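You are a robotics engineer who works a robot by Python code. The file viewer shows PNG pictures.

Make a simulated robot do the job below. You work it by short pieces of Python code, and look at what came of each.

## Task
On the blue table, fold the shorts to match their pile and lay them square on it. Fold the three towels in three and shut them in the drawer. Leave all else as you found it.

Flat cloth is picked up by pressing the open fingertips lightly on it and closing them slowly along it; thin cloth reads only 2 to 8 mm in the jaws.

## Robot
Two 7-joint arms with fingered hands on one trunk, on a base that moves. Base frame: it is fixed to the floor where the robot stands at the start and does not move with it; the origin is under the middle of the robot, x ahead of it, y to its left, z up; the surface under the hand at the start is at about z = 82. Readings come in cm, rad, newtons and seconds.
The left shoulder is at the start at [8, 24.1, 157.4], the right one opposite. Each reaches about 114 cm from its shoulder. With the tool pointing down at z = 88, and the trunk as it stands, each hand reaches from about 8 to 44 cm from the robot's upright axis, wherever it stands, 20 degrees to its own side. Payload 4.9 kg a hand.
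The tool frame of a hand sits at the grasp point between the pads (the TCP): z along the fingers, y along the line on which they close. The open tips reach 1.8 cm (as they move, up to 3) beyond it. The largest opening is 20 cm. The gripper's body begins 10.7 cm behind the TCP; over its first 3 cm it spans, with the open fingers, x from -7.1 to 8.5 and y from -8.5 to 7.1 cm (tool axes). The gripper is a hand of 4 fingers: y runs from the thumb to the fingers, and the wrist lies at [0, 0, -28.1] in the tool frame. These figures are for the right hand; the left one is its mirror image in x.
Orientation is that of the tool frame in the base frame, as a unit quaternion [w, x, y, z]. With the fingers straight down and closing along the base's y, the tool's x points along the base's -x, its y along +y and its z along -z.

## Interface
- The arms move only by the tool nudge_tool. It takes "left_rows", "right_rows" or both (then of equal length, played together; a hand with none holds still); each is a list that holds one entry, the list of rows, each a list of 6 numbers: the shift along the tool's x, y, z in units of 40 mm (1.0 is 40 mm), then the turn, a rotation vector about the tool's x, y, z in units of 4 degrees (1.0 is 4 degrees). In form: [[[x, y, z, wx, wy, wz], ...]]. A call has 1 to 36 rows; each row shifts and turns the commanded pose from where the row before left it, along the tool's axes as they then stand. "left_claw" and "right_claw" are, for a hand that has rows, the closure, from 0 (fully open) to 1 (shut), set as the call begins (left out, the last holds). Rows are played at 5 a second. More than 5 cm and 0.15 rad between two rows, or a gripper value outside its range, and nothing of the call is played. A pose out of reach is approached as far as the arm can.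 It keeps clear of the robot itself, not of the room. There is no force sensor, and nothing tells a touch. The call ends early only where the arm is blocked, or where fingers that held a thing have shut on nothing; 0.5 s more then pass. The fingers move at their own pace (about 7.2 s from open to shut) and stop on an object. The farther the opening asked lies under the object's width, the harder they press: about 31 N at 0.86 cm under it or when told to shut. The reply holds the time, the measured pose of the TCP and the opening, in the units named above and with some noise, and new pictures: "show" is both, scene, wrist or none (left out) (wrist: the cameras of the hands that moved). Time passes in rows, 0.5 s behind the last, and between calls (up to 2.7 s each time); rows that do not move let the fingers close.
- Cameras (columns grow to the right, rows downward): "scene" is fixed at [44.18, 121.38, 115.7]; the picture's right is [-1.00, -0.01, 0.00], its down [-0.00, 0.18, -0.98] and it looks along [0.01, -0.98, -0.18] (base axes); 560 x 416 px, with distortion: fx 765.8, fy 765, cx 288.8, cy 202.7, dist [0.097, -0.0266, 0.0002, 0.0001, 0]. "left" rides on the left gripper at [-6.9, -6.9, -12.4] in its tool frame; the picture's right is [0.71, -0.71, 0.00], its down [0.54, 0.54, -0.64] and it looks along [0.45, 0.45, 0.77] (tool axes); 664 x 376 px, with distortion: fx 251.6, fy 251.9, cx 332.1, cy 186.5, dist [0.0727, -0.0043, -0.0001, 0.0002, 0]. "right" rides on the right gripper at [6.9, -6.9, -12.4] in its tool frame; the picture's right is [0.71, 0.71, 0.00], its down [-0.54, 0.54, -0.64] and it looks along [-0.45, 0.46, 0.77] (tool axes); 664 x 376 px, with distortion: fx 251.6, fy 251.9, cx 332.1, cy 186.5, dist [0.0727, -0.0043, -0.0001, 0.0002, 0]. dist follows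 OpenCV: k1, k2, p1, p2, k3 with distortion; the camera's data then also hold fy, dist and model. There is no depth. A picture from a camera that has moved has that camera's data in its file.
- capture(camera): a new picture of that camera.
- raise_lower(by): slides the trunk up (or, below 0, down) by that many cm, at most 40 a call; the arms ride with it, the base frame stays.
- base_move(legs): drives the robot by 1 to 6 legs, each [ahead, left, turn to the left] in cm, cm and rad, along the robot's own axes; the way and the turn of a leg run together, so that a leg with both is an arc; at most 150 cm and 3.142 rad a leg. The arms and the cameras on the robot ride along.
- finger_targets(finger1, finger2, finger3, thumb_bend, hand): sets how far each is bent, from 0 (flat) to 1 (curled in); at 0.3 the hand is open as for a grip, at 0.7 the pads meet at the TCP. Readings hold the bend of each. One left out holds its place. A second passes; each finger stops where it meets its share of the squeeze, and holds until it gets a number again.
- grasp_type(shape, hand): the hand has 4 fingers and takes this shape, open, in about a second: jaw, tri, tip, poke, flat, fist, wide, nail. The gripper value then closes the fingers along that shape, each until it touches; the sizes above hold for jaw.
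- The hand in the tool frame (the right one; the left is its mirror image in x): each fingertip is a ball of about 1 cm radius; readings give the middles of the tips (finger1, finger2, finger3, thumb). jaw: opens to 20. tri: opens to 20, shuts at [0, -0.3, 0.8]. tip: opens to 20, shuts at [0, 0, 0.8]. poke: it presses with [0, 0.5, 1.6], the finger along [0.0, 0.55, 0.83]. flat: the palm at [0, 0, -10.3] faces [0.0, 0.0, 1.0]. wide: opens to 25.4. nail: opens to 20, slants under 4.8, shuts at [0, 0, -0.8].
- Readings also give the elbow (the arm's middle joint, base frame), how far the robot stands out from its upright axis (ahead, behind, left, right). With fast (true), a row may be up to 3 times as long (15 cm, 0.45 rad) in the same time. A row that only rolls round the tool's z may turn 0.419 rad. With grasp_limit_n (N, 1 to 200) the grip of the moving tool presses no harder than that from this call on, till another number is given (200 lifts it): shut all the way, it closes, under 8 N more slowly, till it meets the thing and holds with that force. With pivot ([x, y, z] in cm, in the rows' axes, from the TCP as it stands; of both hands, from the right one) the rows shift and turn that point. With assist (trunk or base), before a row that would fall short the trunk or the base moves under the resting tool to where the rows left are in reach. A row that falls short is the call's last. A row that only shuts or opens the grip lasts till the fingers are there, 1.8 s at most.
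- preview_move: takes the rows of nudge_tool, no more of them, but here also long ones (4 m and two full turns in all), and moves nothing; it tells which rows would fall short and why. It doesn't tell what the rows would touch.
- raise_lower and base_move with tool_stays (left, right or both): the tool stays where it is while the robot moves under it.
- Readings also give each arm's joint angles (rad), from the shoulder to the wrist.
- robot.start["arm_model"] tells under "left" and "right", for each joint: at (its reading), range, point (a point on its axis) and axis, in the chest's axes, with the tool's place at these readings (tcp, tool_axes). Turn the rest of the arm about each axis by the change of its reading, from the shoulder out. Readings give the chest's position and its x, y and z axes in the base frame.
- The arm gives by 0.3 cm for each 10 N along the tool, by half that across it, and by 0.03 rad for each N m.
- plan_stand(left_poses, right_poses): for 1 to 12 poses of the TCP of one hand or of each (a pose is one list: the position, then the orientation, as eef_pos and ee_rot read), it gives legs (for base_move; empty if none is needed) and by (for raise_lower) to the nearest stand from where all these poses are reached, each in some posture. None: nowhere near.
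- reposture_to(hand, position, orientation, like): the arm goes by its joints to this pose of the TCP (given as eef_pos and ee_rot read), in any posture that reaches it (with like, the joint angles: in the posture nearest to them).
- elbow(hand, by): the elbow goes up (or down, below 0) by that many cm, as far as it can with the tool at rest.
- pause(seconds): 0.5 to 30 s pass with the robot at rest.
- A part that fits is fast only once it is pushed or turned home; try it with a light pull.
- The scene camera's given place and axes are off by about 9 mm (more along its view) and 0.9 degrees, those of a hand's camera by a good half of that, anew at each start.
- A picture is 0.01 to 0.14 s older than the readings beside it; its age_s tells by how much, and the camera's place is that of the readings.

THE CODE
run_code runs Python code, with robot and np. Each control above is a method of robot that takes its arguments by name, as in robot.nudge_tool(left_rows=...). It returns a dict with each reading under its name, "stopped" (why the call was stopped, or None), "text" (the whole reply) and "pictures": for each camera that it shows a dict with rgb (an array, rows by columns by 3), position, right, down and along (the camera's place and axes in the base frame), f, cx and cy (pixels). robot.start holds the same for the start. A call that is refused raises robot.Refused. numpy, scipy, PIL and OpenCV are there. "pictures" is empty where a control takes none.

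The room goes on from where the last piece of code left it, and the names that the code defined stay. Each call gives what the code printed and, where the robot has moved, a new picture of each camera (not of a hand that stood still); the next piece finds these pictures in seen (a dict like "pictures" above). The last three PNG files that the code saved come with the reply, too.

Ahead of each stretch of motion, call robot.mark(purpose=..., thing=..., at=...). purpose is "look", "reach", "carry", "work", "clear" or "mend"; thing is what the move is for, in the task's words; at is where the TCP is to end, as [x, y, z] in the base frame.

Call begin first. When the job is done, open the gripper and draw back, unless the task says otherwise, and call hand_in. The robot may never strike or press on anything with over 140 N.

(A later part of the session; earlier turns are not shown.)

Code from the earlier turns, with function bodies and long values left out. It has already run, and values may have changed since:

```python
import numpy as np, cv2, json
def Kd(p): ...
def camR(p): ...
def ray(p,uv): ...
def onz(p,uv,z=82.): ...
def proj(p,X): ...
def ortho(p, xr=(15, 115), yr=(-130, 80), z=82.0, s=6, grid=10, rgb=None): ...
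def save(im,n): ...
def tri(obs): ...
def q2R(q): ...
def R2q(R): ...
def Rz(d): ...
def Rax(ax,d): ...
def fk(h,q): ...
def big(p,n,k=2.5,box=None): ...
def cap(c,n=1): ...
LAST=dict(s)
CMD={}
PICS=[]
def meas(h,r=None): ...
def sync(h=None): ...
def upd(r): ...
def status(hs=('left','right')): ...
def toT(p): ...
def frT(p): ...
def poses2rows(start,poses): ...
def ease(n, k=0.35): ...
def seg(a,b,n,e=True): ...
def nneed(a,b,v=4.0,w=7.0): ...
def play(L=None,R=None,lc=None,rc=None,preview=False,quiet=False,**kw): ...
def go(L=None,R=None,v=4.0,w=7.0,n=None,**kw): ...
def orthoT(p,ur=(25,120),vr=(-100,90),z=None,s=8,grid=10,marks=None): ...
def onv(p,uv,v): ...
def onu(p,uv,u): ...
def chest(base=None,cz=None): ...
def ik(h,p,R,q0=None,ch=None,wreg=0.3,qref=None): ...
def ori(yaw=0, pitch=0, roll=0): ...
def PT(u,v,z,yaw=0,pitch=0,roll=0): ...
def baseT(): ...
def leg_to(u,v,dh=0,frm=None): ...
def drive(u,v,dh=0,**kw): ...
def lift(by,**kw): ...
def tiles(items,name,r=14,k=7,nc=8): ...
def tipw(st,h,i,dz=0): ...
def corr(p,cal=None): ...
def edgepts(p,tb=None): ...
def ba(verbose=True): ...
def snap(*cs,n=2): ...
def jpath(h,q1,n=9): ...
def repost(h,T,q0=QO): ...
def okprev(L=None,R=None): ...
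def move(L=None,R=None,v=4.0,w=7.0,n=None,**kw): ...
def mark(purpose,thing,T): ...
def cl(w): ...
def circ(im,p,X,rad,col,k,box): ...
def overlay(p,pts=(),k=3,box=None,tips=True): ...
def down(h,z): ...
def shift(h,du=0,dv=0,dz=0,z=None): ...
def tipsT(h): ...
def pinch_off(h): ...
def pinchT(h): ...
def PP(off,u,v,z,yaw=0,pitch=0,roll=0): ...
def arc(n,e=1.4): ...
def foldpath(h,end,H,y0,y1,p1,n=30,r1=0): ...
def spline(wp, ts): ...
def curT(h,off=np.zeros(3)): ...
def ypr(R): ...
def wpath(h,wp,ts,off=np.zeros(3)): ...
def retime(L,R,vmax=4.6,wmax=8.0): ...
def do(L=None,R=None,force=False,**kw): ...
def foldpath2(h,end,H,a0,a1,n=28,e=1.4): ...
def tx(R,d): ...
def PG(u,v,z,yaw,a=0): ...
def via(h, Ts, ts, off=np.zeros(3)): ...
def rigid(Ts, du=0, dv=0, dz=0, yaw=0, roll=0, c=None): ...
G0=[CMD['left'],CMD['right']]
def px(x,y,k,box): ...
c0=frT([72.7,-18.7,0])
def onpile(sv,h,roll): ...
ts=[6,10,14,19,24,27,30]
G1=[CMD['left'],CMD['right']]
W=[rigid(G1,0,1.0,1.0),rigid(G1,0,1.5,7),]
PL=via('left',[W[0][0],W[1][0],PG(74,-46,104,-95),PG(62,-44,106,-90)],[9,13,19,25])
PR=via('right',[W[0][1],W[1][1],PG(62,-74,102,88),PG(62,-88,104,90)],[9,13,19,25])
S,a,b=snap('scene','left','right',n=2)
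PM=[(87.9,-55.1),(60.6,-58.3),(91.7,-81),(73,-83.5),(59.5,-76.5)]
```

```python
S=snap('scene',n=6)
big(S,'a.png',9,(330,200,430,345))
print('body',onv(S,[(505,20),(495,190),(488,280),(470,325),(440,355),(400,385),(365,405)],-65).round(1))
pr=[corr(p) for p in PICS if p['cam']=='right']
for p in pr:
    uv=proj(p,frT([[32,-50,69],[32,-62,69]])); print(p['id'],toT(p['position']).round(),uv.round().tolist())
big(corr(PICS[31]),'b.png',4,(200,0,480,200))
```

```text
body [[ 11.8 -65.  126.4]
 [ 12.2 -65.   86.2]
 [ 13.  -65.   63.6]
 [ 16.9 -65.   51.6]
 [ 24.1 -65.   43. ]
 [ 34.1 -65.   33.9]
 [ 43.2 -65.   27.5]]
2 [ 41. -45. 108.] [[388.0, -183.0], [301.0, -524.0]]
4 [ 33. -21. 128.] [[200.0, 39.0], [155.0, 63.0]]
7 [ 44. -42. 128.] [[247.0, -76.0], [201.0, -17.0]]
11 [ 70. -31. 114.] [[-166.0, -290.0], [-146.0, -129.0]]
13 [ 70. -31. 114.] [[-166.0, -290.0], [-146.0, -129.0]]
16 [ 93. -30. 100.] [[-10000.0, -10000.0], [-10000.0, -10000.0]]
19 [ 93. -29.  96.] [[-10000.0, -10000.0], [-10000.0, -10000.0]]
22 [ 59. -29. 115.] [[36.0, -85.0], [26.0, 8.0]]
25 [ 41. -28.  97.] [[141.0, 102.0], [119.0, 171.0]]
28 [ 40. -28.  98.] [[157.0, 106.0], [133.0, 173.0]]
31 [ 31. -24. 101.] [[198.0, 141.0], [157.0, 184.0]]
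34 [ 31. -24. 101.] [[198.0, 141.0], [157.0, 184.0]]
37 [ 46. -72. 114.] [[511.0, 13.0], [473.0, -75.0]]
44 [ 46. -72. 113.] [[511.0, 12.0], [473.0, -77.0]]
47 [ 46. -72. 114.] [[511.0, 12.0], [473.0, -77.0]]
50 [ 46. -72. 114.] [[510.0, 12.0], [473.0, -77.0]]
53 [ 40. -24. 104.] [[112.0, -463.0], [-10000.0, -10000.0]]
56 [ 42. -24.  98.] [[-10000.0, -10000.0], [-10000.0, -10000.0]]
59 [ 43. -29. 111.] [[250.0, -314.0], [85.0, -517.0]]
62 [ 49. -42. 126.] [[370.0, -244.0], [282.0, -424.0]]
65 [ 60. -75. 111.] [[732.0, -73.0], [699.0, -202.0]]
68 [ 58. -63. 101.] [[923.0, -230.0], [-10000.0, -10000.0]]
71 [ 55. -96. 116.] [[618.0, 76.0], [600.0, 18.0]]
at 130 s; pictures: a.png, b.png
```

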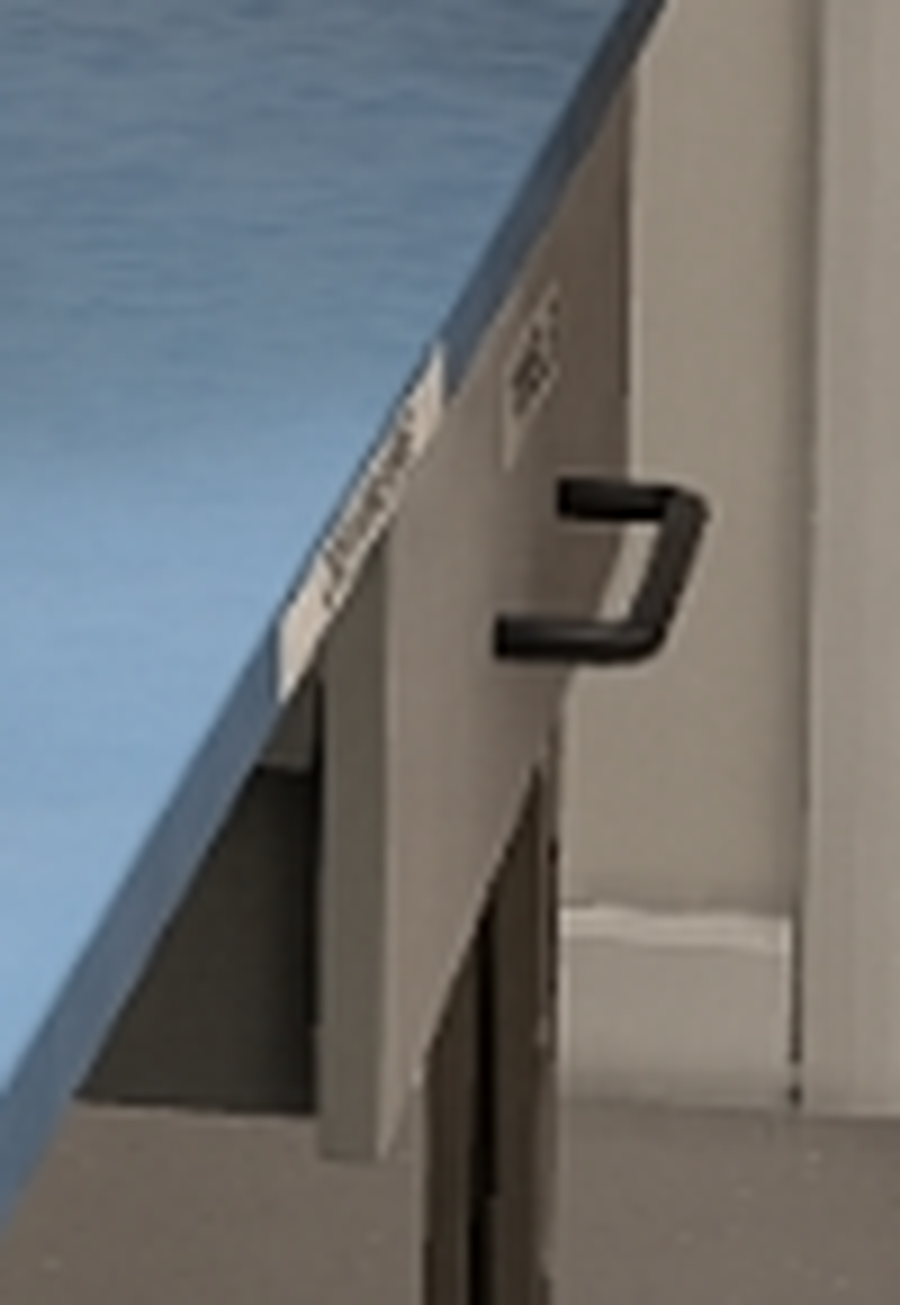

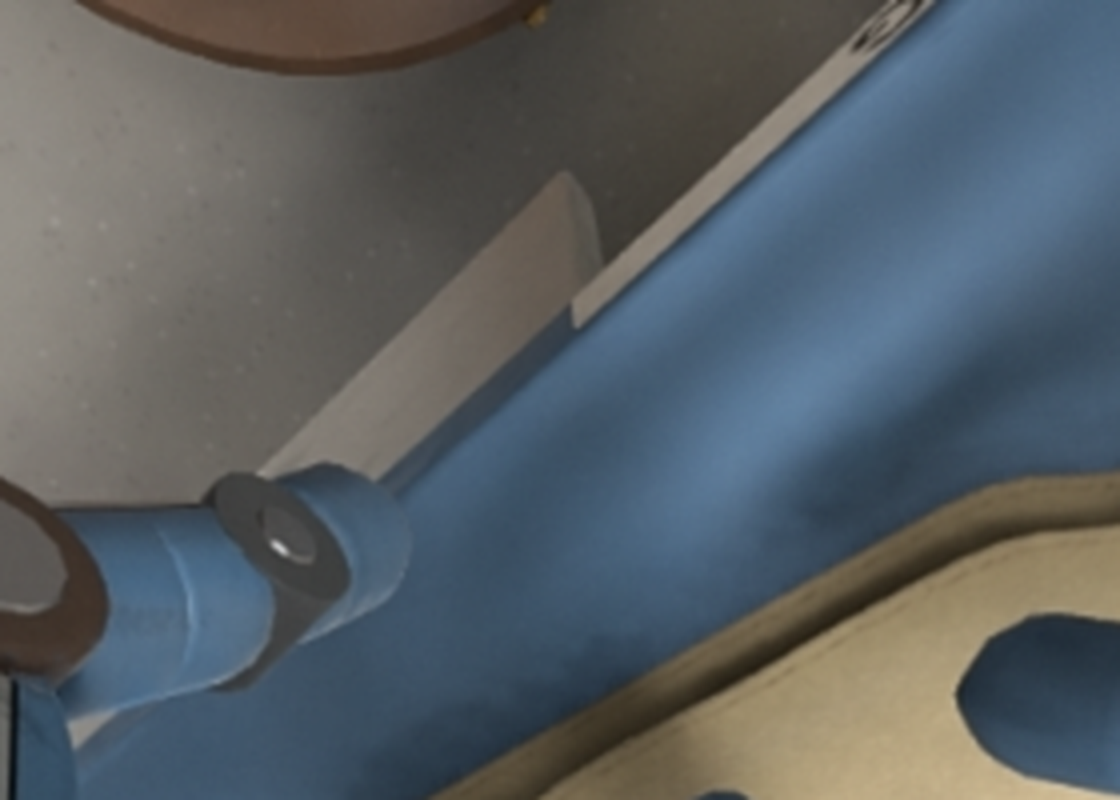

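```python
bx=(330,200)
X,e=tri([(S,px(380,1158,9,bx)),(corr(PICS[31]),px(563,172,4,(200,0)))]);print('front bottom-left',toT(X).round(1),e);uf=toT(X)[0]
X,e=tri([(S,px(652,640,9,bx)),(corr(PICS[4]),px(215,130,5,(160,20)))]);print('handle left corner',toT(X).round(1),e);uh=toT(X)[0]
print('posts',onu(S,[px(498,638,9,bx),px(560,497,9,bx)],uf).round(1),'bar right',onu(S,[px(690,505,9,bx)],uh).round(1),'front right',onu(S,[px(632,300,9,bx)],uf).round(1))
print('box bottom',onv(S,[px(310,1113,9,bx),px(80,1100,9,bx),px(300,770,9,bx)],-31).round(1))
```

```text
front bottom-left [ 37.1 -27.8  61.7] [array([0., 0.]), array([0.1, 0.1])]
handle left corner [ 33.  -50.8  68.4] [array([-0.3, -0. ]), array([-0.3, -0.4])]
posts [[ 37.1 -52.3  67.9]
 [ 37.1 -68.8  67.8]] bar right [[ 33.  -63.7  69. ]] front right [[ 37.1 -91.6  68.9]]
box bottom [[ 39.2 -31.   61.6]
 [ 44.8 -31.   61.5]
 [ 39.5 -31.   70. ]]
at 130 s; pictures: none, as the robot has not moved
```

```python
def evalpath(h,Ts,base,cz,q0=None,pr=False):
    ch=chest(base,cz); q=np.array(q0 if q0 is not None else LAST[h+'_joint angles']); worst=9;emax=0;out=[]
    for T in Ts:
        q,e,er,m,el=ik(h,*T,q0=q,ch=ch,wreg=0.5); worst=min(worst,m);emax=max(emax,e+er/5);out.append((q.round(2).tolist(),toT(el).round().tolist()))
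    if pr:
        for o in out: print('   ',o)
    return round(worst,2),round(emax,1)
for base in[(-8,-20,0),(-15,-25,0),(-22,-30,0),(-10,-15,-25),(-5,-5,-45),(-12,-20,-25),(-15,-10,-25)]:
    Ts=[PT(32,-55,98,20,20),PT(26,-58,85,0,50),PT(24,-58.5,72,0,75),PT(34,-58.5,68.5,0,75),PT(16,-58.5,68.5,0,75),PT(-1,-58.5,68.5,0,75)]
    print(base,evalpath('right',Ts,base,138.4,pr=base in[(-15,-25,0),(-10,-15,-25)]))
```

```text
(-8, -20, 0) (np.float64(0.0), np.float64(41.4))
    ([1.45, 1.32, -1.95, 2.54, 0.81, -1.43, 0.81], [2.0, -91.0, 126.0])
    ([1.87, 1.22, -2.57, 2.43, -0.21, -0.9, 1.26], [-17.0, -88.0, 120.0])
    ([1.87, 0.98, -2.57, 1.82, -1.21, -0.4, 2.06], [-15.0, -83.0, 111.0])
    ([1.87, 0.76, -2.57, 1.54, -1.68, -0.53, 2.4], [-13.0, -76.0, 104.0])
    ([1.87, 0.92, -2.57, 1.53, -2.19, -0.37, 3.0], [-15.0, -81.0, 109.0])
    ([1.87, 1.24, -2.57, 1.89, -1.99, 0.06, 3.0], [-17.0, -89.0, 121.0])
(-15, -25, 0) (np.float64(0.0), np.float64(37.1))
(-22, -30, 0) (np.float64(0.0), np.float64(32.6))
    ([1.15, 1.22, -1.8, 2.35, 0.92, -1.41, 0.45], [-9.0, -82.0, 122.0])
    ([1.63, 1.17, -2.46, 2.28, -0.1, -0.63, 1.03], [-30.0, -76.0, 118.0])
    ([1.87, 0.84, -2.57, 1.66, -2.44, -0.32, 3.0], [-32.0, -64.0, 106.0])
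    ([1.58, 0.75, -2.53, 1.51, -1.91, -0.48, 2.57], [-23.0, -66.0, 104.0])
    ([1.87, 0.89, -2.57, 1.64, -2.43, -0.28, 3.0], [-33.0, -65.0, 108.0])
    ([1.87, 1.16, -2.57, 1.86, -2.27, -0.06, 3.0], [-38.0, -71.0, 117.0])
(-10, -15, -25) (np.float64(0.0), np.float64(23.7))
(-5, -5, -45) (np.float64(0.0), np.float64(1.5))
(-12, -20, -25) (np.float64(0.0), np.float64(15.6))
(-15, -10, -25) (np.float64(0.0), np.float64(12.2))
at 130 s; pictures: none, as the robot has not moved
```

```python
for pit in (60,72):
  for base in[(-5,-5,-45),(0,-8,-50),(0,-5,-60),(-8,-10,-45),(5,-5,-60),(0,0,-40),(-10,0,-30),(0,-10,-70)]:
    Ts=[PT(28,-56,88,0,40),PT(24,-58.5,73,0,pit),PT(34,-58.5,68.5,0,pit),PT(16,-58.5,68.5,0,pit),PT(-1,-58.5,68.5,0,pit)]
    print(pit,base,[float(x) for x in evalpath('right',Ts,base,138.4,pr=(base==(0,-5,-60)))])
```

```text
60 (-5, -5, -45) [0.0, 1.2]
60 (0, -8, -50) [0.0, 2.1]
    ([1.13, 0.79, -1.88, 2.07, 0.79, -1.02, -0.05], [-31.0, -51.0, 106.0])
    ([1.46, 0.66, -2.17, 1.66, 1.47, -0.44, -1.06], [-35.0, -42.0, 102.0])
    ([1.16, 0.46, -1.89, 1.4, 1.41, -0.45, -1.12], [-25.0, -41.0, 98.0])
    ([1.56, 0.74, -2.29, 1.58, 1.89, -0.41, -1.51], [-39.0, -41.0, 104.0])
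    ([1.75, 0.96, -2.43, 1.58, 2.38, -0.54, -2.0], [-48.0, -38.0, 110.0])
60 (0, -5, -60) [0.12, 0.0]
60 (-8, -10, -45) [0.0, 3.6]
60 (5, -5, -60) [0.08, 0.0]
60 (0, 0, -40) [0.0, 3.5]
60 (-10, 0, -30) [0.0, 6.0]
60 (0, -10, -70) [0.15, 0.0]
72 (-5, -5, -45) [0.0, 1.6]
72 (0, -8, -50) [0.0, 2.3]
    ([1.13, 0.79, -1.88, 2.07, 0.79, -1.02, -0.05], [-31.0, -51.0, 106.0])
    ([1.59, 0.54, -2.17, 1.52, 2.01, -0.53, -1.72], [-34.0, -37.0, 99.0])
    ([1.23, 0.33, -1.81, 1.25, 1.93, -0.56, -1.78], [-23.0, -37.0, 96.0])
    ([1.64, 0.63, -2.27, 1.41, 2.34, -0.6, -2.05], [-37.0, -37.0, 101.0])
    ([1.8, 0.84, -2.39, 1.39, 2.59, -0.8, -2.27], [-46.0, -35.0, 106.0])
72 (0, -5, -60) [0.07, 0.0]
72 (-8, -10, -45) [0.0, 4.2]
72 (5, -5, -60) [0.04, 0.0]
72 (0, 0, -40) [0.0, 2.7]
72 (-10, 0, -30) [0.0, 5.6]
72 (0, -10, -70) [0.16, 0.0]
at 130 s; pictures: none, as the robot has not moved
```

```python
ims=[orthoT(corr(PICS[i]),(-150,50),(-150,100),z=0,s=2.4,grid=50) for i in (1,4,31,37,71,3)]
save(np.vstack([np.hstack(ims[:3]),np.hstack(ims[3:])]),'a.png')
```

```text
at 130 s; pictures: a.png
```

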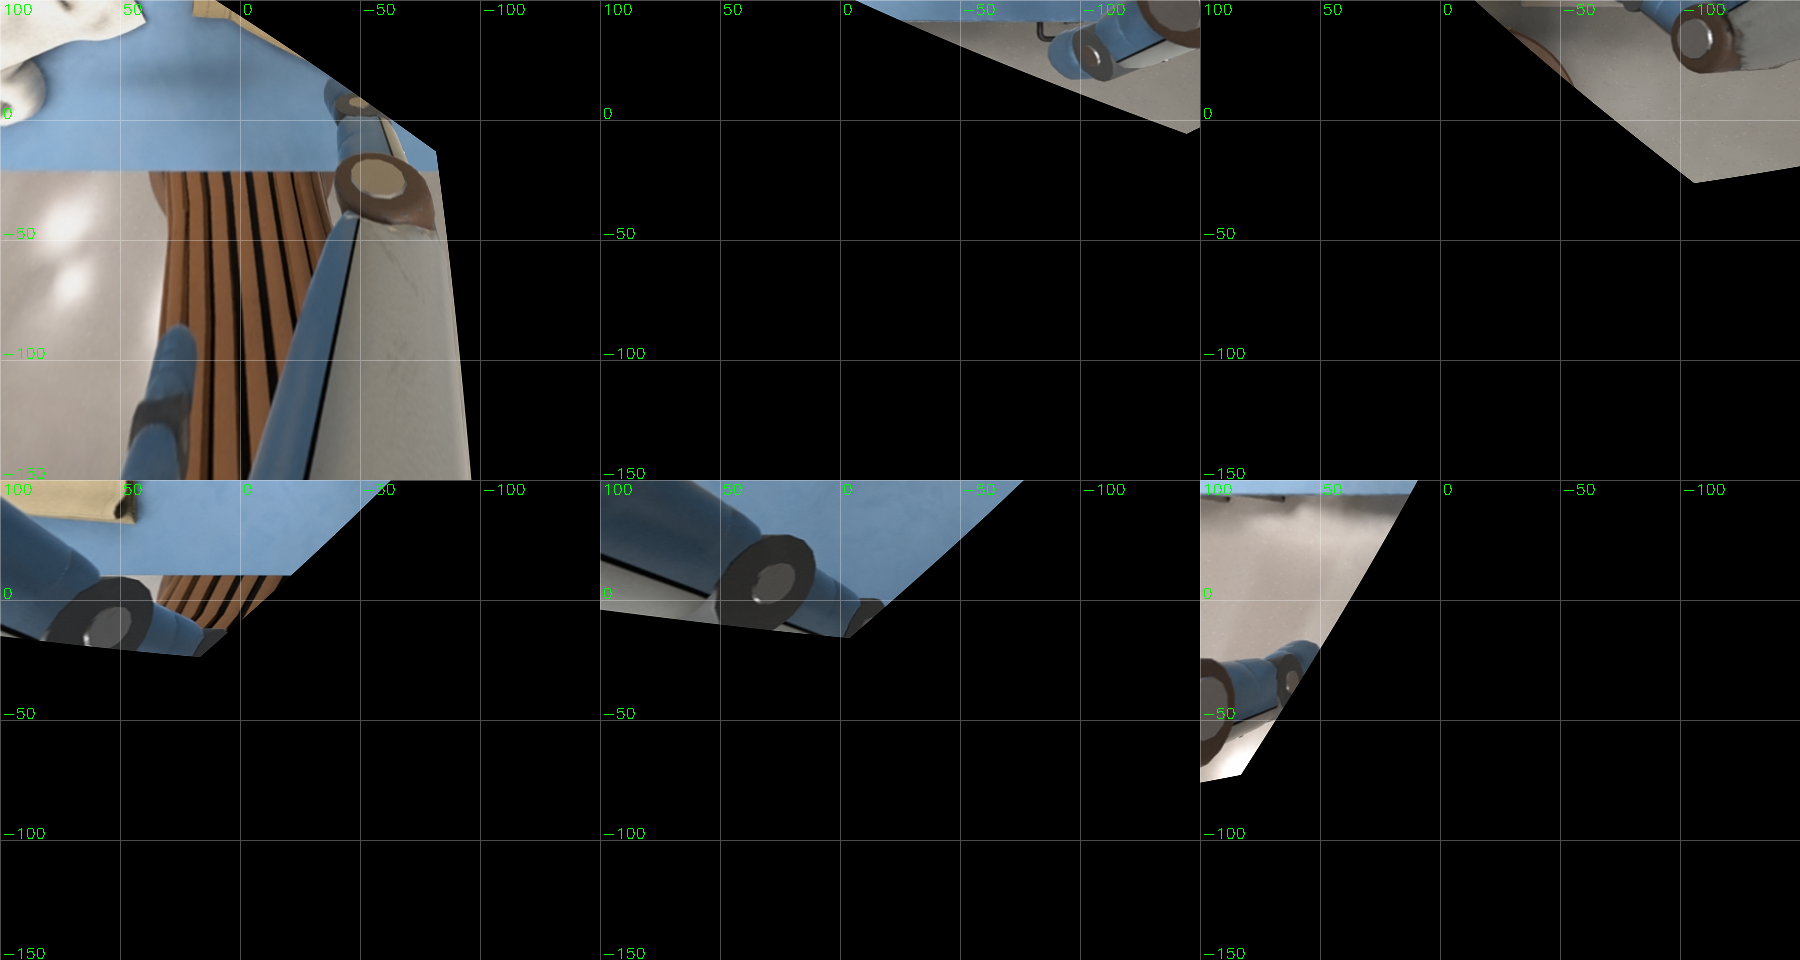

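```python
mark('reach','drawer',PT(34,-58.5,68.5))
drive(0,-10,-70)
S,a,b=snap('scene','left','right',n=2)
print(ypr(CMD['left'][1]),ypr(CMD['right'][1]))
```

```text
left pos [ 25.96 -55.49 105.83] T [ 37.01 -48.82 105.83] err [0. 0. 0.] rot err deg 0.0 w 6.03 q [1.051, 1.529, -1.669, 2.361, 1.47, -1.525, -0.257] elbow [62.3, -34.9, 136.1]
right pos [-17.49 -62.25 104.05] T [ -4.05 -64.53 104.05] err [0. 0. 0.] rot err deg 0.0 w 6.03 q [1.056, 1.504, -1.705, 2.351, 1.424, -1.52, -0.267] elbow [-58.1, -52.8, 134.9]
t 134.3 stopped None base [-2.53, -10.65, -1.421] chest [-2.76, -11.05, 138.35]
baseT [ -0.24 -10.94 -69.32]
[-159.30087615   -0.36584198   -0.19214914] [20.61148515  0.20103609 -0.10981005]
at 134 s; pictures: scene, right, left
```

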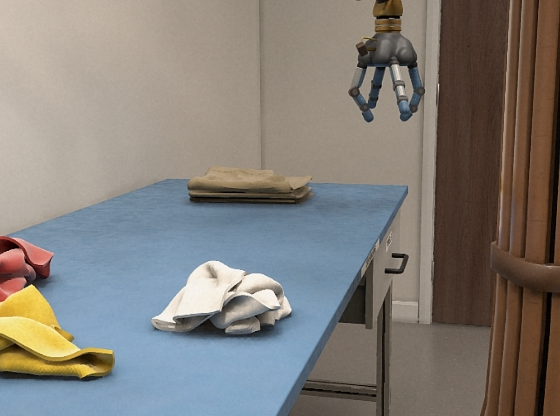

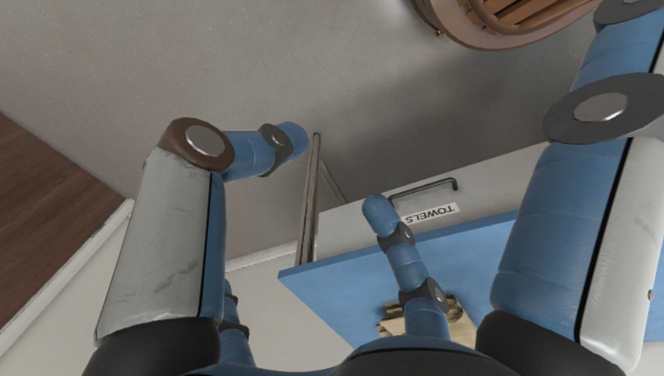

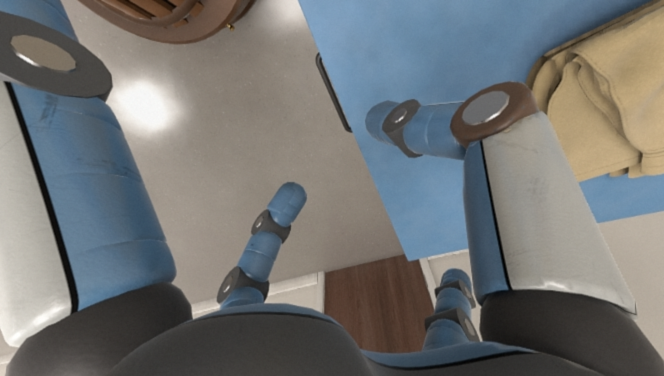

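```python
T=PT(25,-58.3,70.8,0,72)
PR=via('right',[PT(10,-61,84,8,38),T],[9,18])
mark('reach','drawer',T)
r=do(None,PR,rc=cl(5))
if r:
    b0=b
    S,b=snap('scene','right',n=2)
    save(overlay(b,[frT([33,v,68.4]) for v in(-51,-58.3,-65.6)],2.5),'a.png');big(b0,'b.png',8,(370,150,490,240))
```

```text
right pos [ 12.22 -62.28  70.7 ] T [ 25.   -58.33  70.7 ] err [-0.   -0.03 -0.1 ] rot err deg 0.3 w 5.04 q [1.422, 0.452, -2.204, 1.485, 1.915, -0.482, -1.703] elbow [-41.1, -30.3, 97.1]
t 138.5 stopped None base [-2.53, -10.65, -1.421] chest [-2.7, -11.02, 138.38]
at 139 s; pictures: scene, right, a.png, b.png
```

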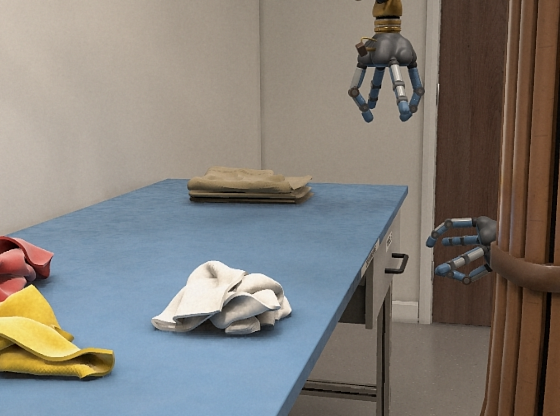

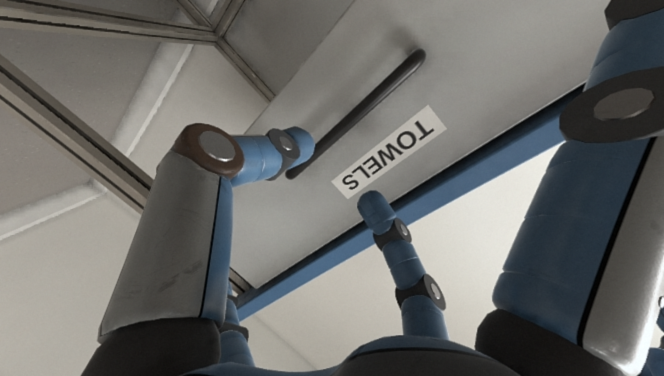

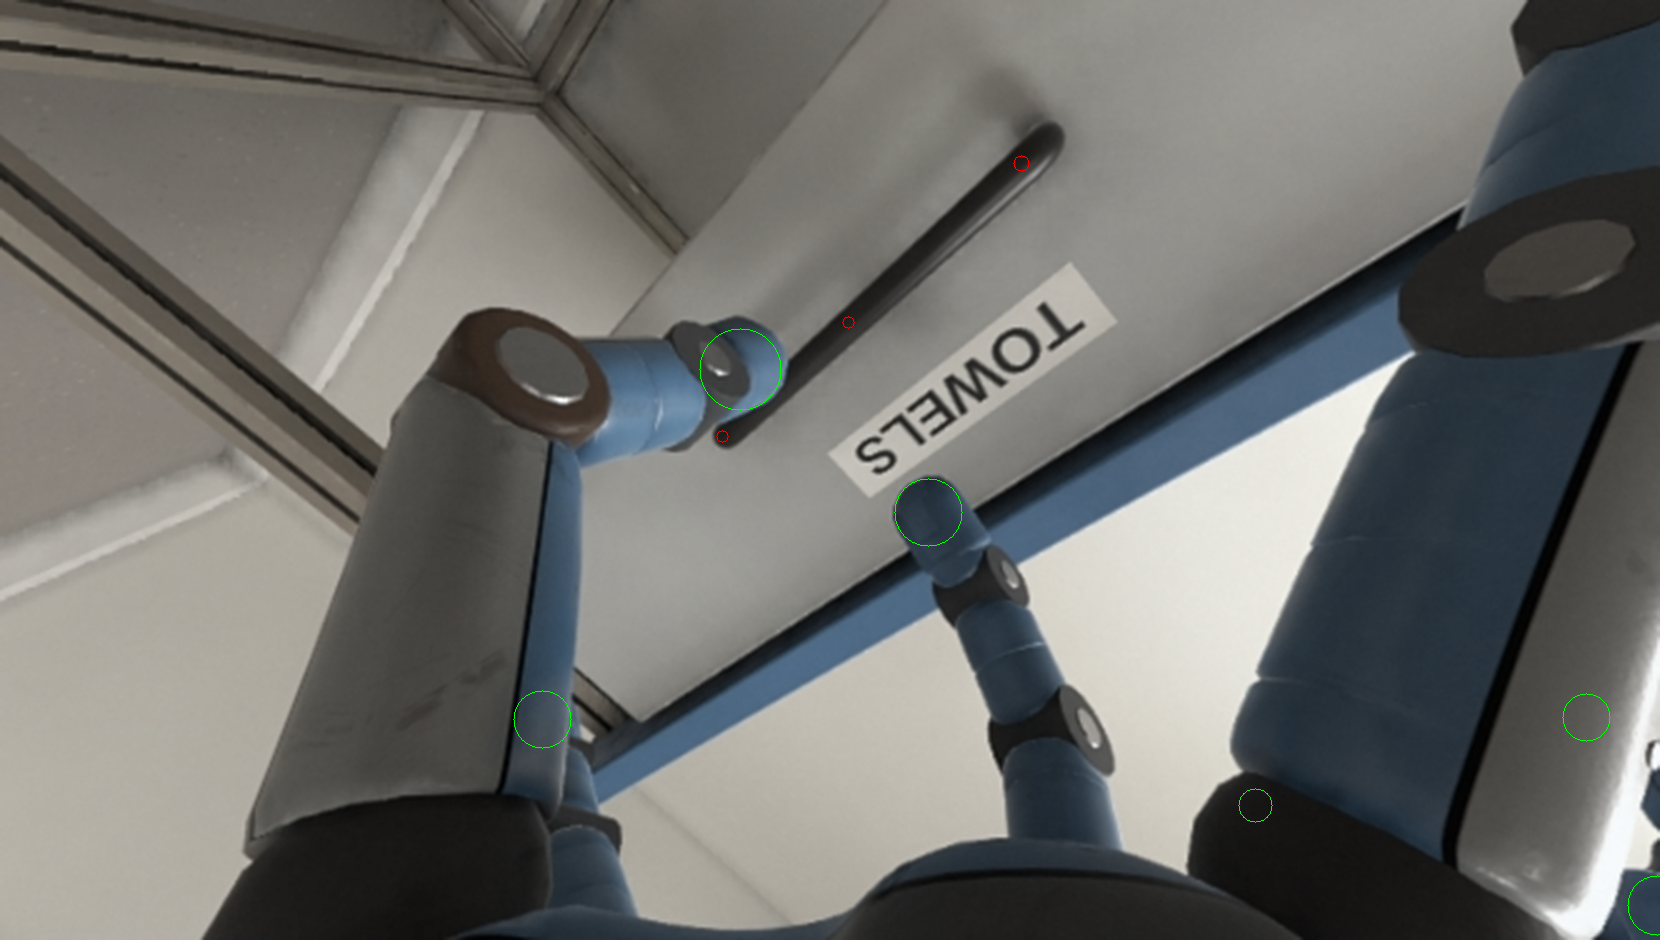

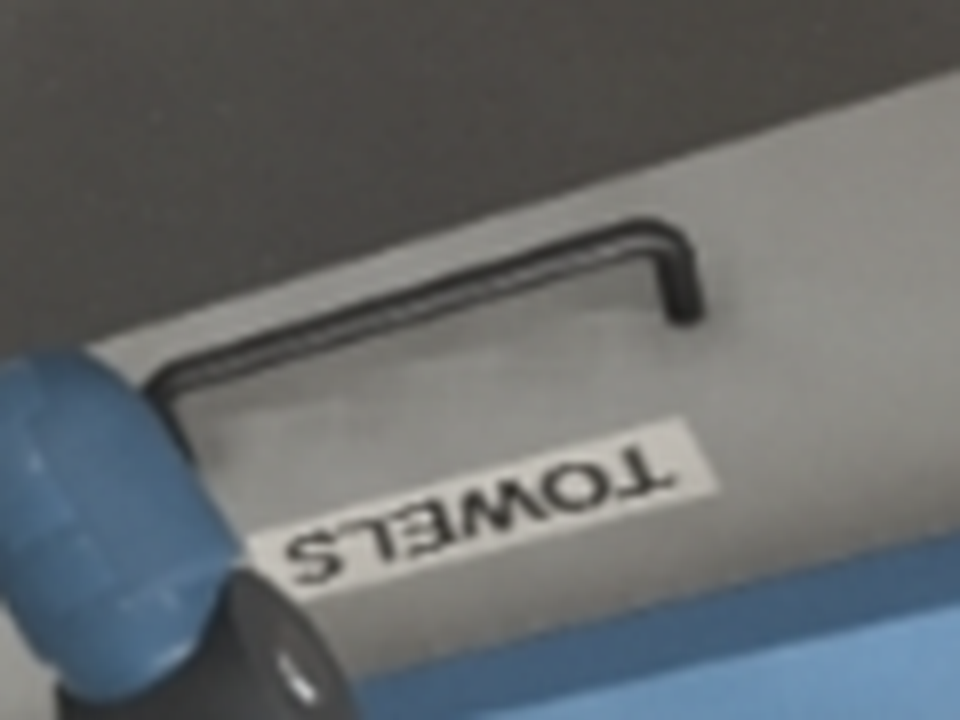

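```python
X,e=tri([(b0,px(720,491,8,(370,150))),(b,px(1117,322,2.5,(0,0)))]);print('label',toT(X).round(2),e); uf=toT(X)[0]
X,e=tri([(b0,px(660,240,8,(370,150))),(b,px(1043,143,2.5,(0,0)))]);print('corner',toT(X).round(2),e)
assert abs(uf-37.1)<0.5
T=PT(33.9+(uf-37.1),-58,68.55,0,80)
mark('reach','drawer',T)
r=move(None,T,v=1.6)
r=play(None,[T]*9,rc=1)
print(tipsT('right'))
S,b=snap('scene','right',n=2); big(S,'a.png',8,(350,200,500,310))
```

```text
label [ 36.83 -51.59  75.41] [array([-0.2,  0. ]), array([ 0.5, -0.3])]
corner [ 33.49 -50.25  68.4 ] [array([ 0.1, -0. ]), array([-0.3,  0.2])]
right pos [ 20.73 -63.87  68.45] T [ 33.66 -58.11  68.45] err [ 0.   -0.11 -0.1 ] rot err deg 0.4 w 5.04 q [1.134, 0.094, -1.627, 1.166, 1.848, -0.759, -1.977] elbow [-26.5, -27.7, 93.8]
t 140.9 stopped None base [-2.53, -10.64, -1.421] chest [-2.58, -11.0, 138.35]
right pos [ 20.92 -63.79  68.39] T [ 33.83 -57.99  68.39] err [ 0.19 -0.03 -0.16] rot err deg 0.4 w 0.0 q [1.126, 0.093, -1.62, 1.164, 1.848, -0.759, -1.981] elbow [-26.4, -27.7, 93.8]
t 144.5 stopped None base [-2.53, -10.64, -1.421] chest [-2.53, -11.06, 138.35]
[[34.48, -58.03, 68.83], [34.45, -58.04, 67.5]]
at 145 s; pictures: scene, right, a.png
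```

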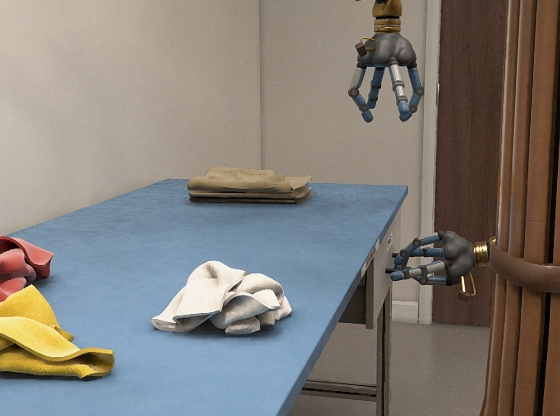

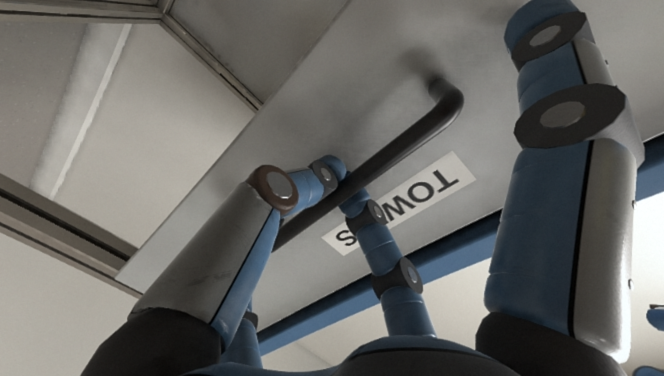

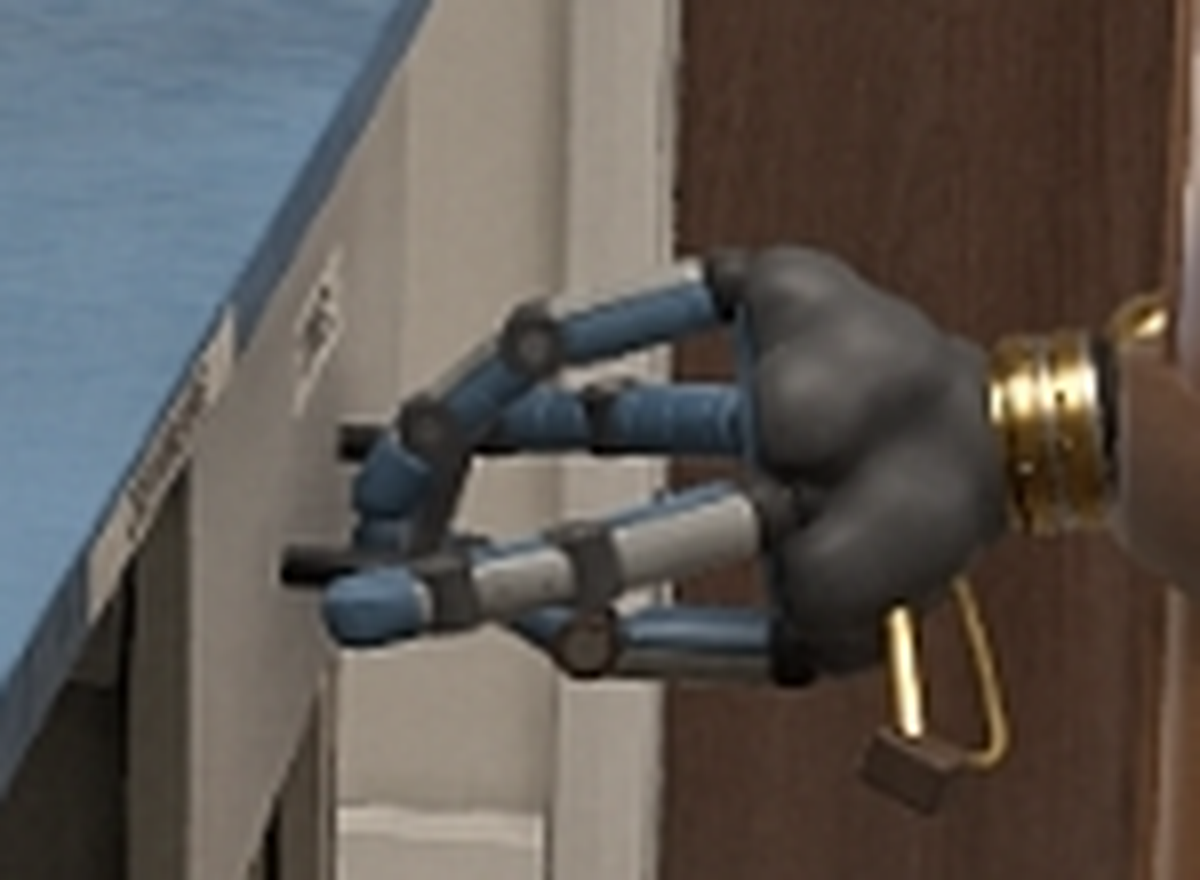

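```python
U0=curT('right')[0]
T=PT(U0-22,-58,68.5,0,80)
mark('work','drawer',T)
n=16;f=np.cumsum(np.minimum(1,(np.arange(n)+1)/5.));f/=f[-1]
r=do(None,[PT(U0-22*x,-58,68.5,0,80) for x in f])
print(tipsT('right'))
S,a,b=snap('scene','left','right',n=2); big(S,'a.png',6,(320,180,560,350))
```

```text
right pos [ -0.71 -59.13  68.42] T [ 11.7  -57.97  68.42] err [ 0.07  0.02 -0.08] rot err deg 0.4 w 0.0 q [1.705, 0.538, -2.353, 1.37, 2.354, -0.771, -2.19] elbow [-45.9, -25.3, 98.5]
t 148.2 stopped None base [-2.53, -10.64, -1.421] chest [-2.72, -11.0, 138.34]
[[12.36, -57.99, 68.78], [12.32, -58.01, 67.53]]
at 148 s; pictures: scene, right, a.png
```

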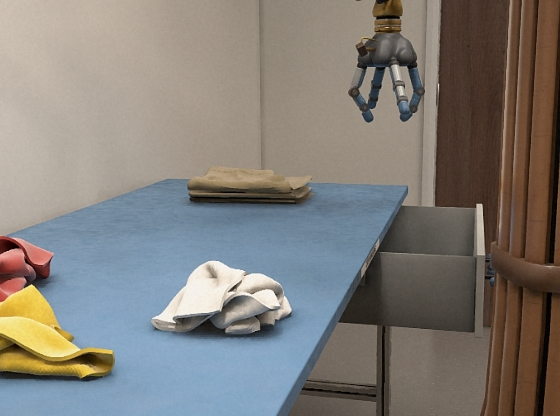

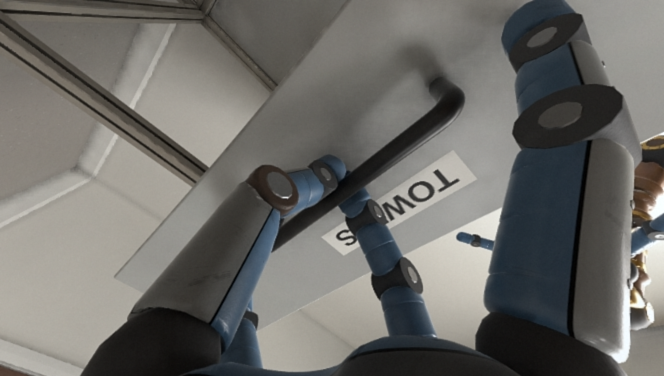

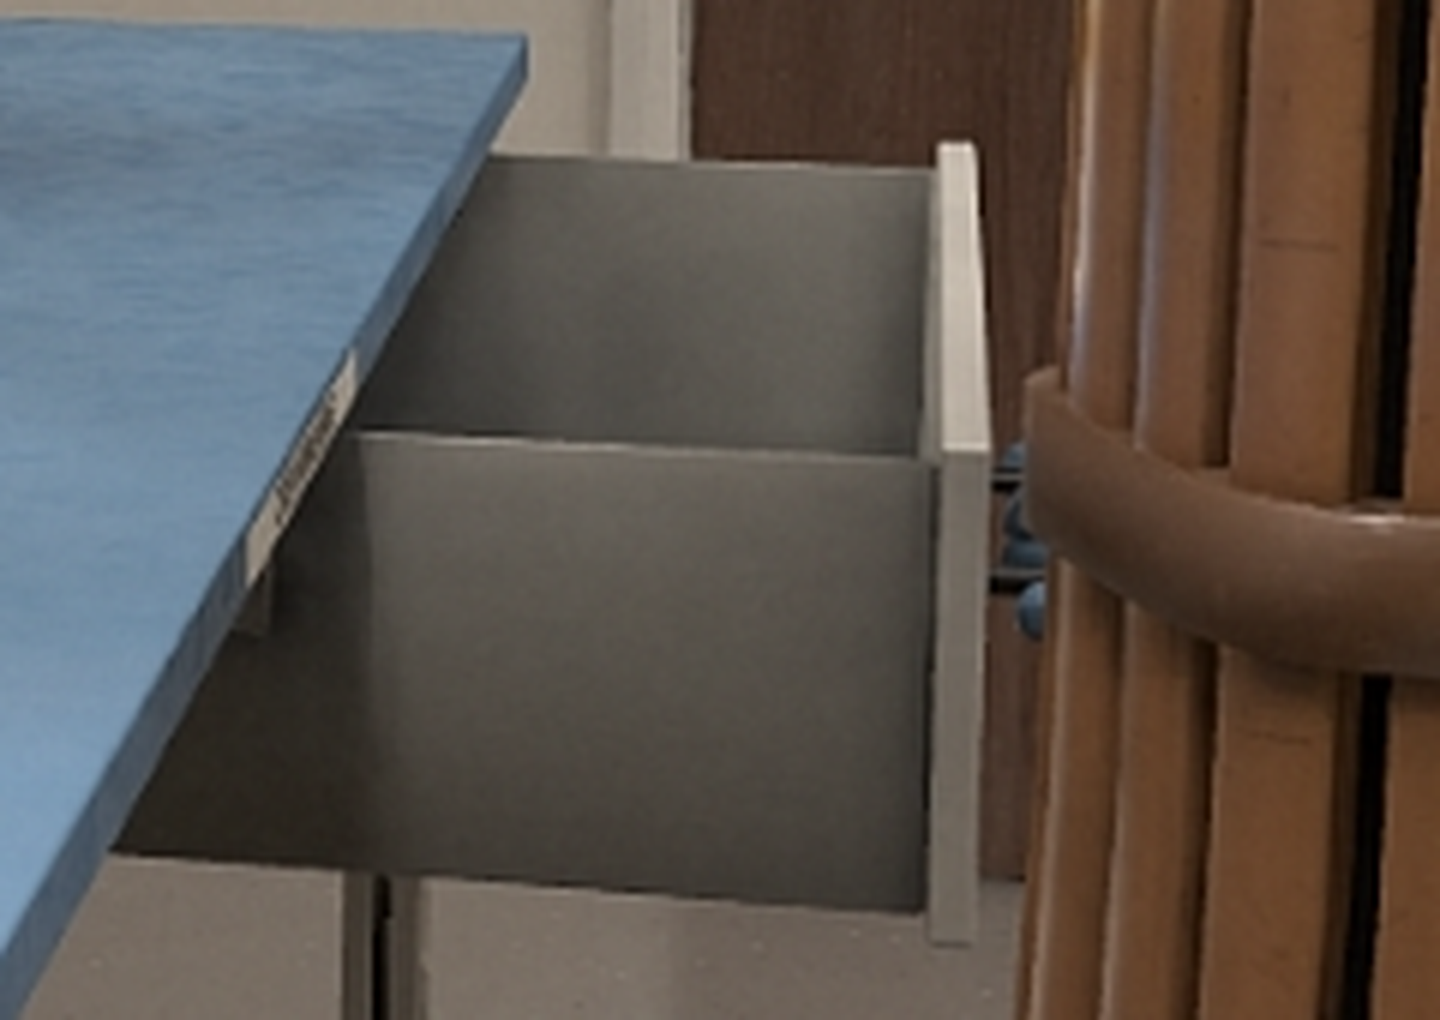

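```python
save(a['rgb'],'b.png')
r=do(None,[PT(U0-22-12*x,-58,68.5,0,80) for x in (np.arange(12)+1)/12])
print(tipsT('right'))
S,a,b=snap('scene','left','right',n=2); big(a,'a.png',2.5)
```

```text
right pos [-12.38 -56.64  68.43] T [ -0.23 -57.98  68.43] err [ 0.14 -0.01 -0.07] rot err deg 0.3 w 0.0 q [1.829, 0.667, -2.382, 1.356, 2.417, -0.941, -2.253] elbow [-50.9, -22.1, 101.3]
t 151.0 stopped None base [-2.53, -10.64, -1.421] chest [-2.76, -10.96, 138.31]
[[0.42, -58.0, 68.79], [0.39, -58.02, 67.54]]
at 151 s; pictures: scene, right, b.png, a.png
```

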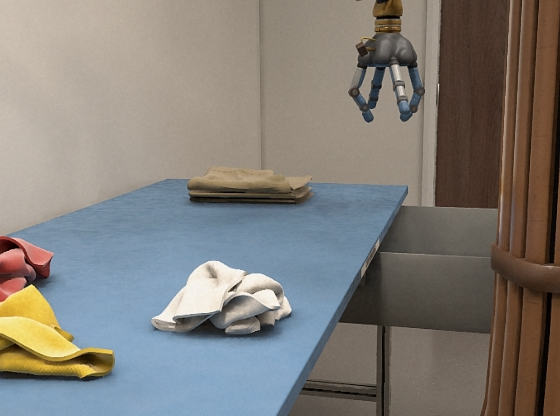

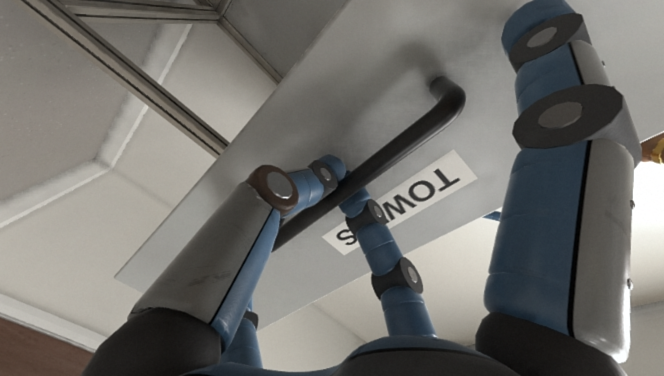

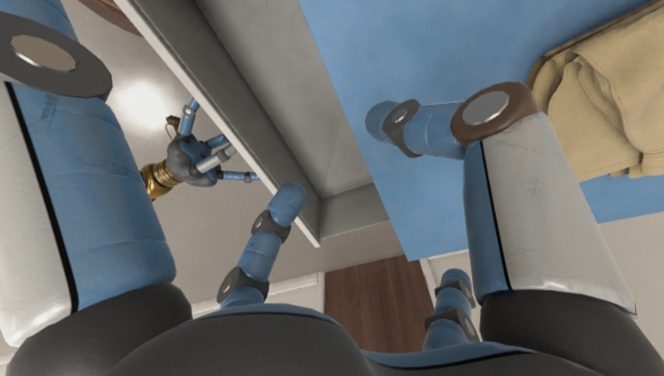

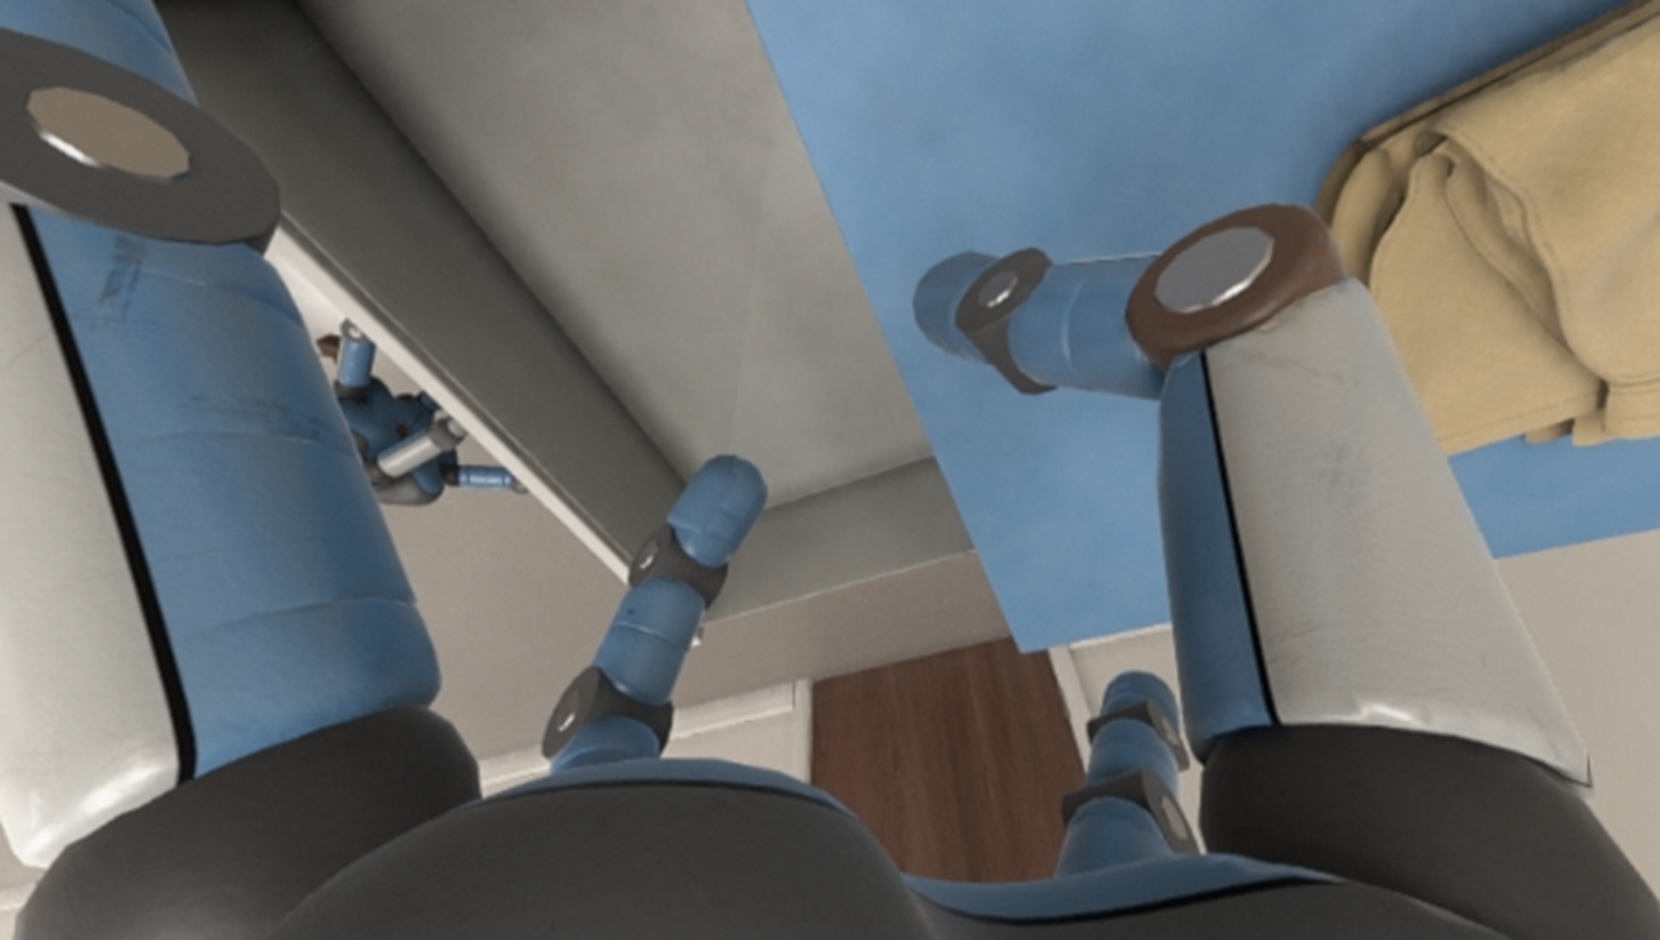

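```python
r=do(None,[PT(U0-34-3.5*x,-58,68.5,0,80) for x in (np.arange(5)+1)/5])
e=toT(meas('right')[0]-CMD['right'][0]); print(e,tipsT('right'))
if e[0]<0.3:
    r=do(None,[PT(U0-37.5-3.5*x,-58,68.5,0,80) for x in (np.arange(5)+1)/5])
    e=toT(meas('right')[0]-CMD['right'][0]); print(e,tipsT('right'))
S,a,b=snap('scene','left','right',n=2)
```

```text
right pos [-14.34 -56.14  68.49] T [ -2.25 -57.9   68.49] err [ 1.6  -0.24 -0.01] rot err deg 0.4 w 0.0 q [1.855, 0.681, -2.377, 1.342, 2.417, -0.99, -2.264] elbow [-51.4, -21.5, 101.7]
t 152.5 stopped None base [-2.48, -10.66, -1.419] chest [-2.48, -11.12, 138.31]
[ 1.61227451  0.1013189  -0.01      ] [[-1.61, -57.87, 68.99], [-1.54, -57.91, 67.63]]
at 152 s; pictures: scene, right
```

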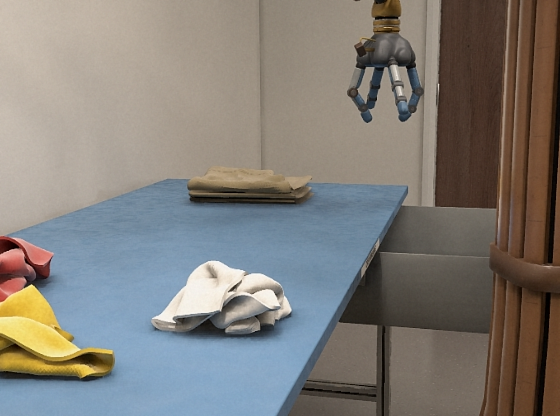

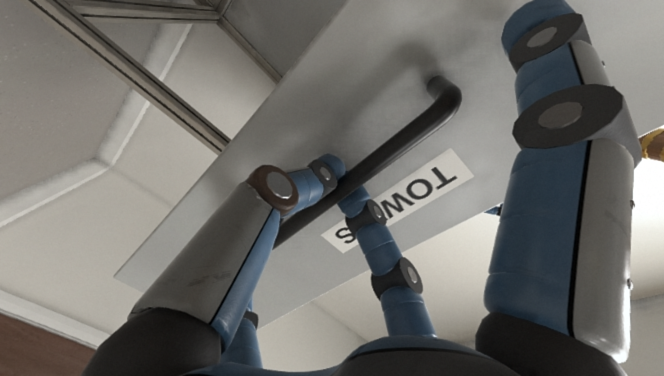

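```python
T=PT(-8,-58,100,10,0)
mark('clear','drawer',T)
PR=via('right',[PT(-1.9,-58,68.5,0,80),PT(-1.9,-58,68.5,0,80),PT(-6.5,-58,69.6,0,76),PT(-9,-59,80,0,50),PT(-5,-63,100,5,0)],[2,8,12,17,26])
r=do(None,PR,rc=cl(4.5))
```

```text
right pos [-18.04 -60.73  99.97] T [ -4.91 -63.16  99.97] err [ 0.05 -0.18 -0.03] rot err deg 0.4 w 4.46 q [0.958, 1.801, -1.991, 2.368, 1.426, -1.117, 0.094] elbow [-54.6, -55.1, 147.0]
t 159.4 stopped None base [-2.53, -10.64, -1.421] chest [-2.74, -11.13, 138.38]
at 159 s; pictures: scene, right
```

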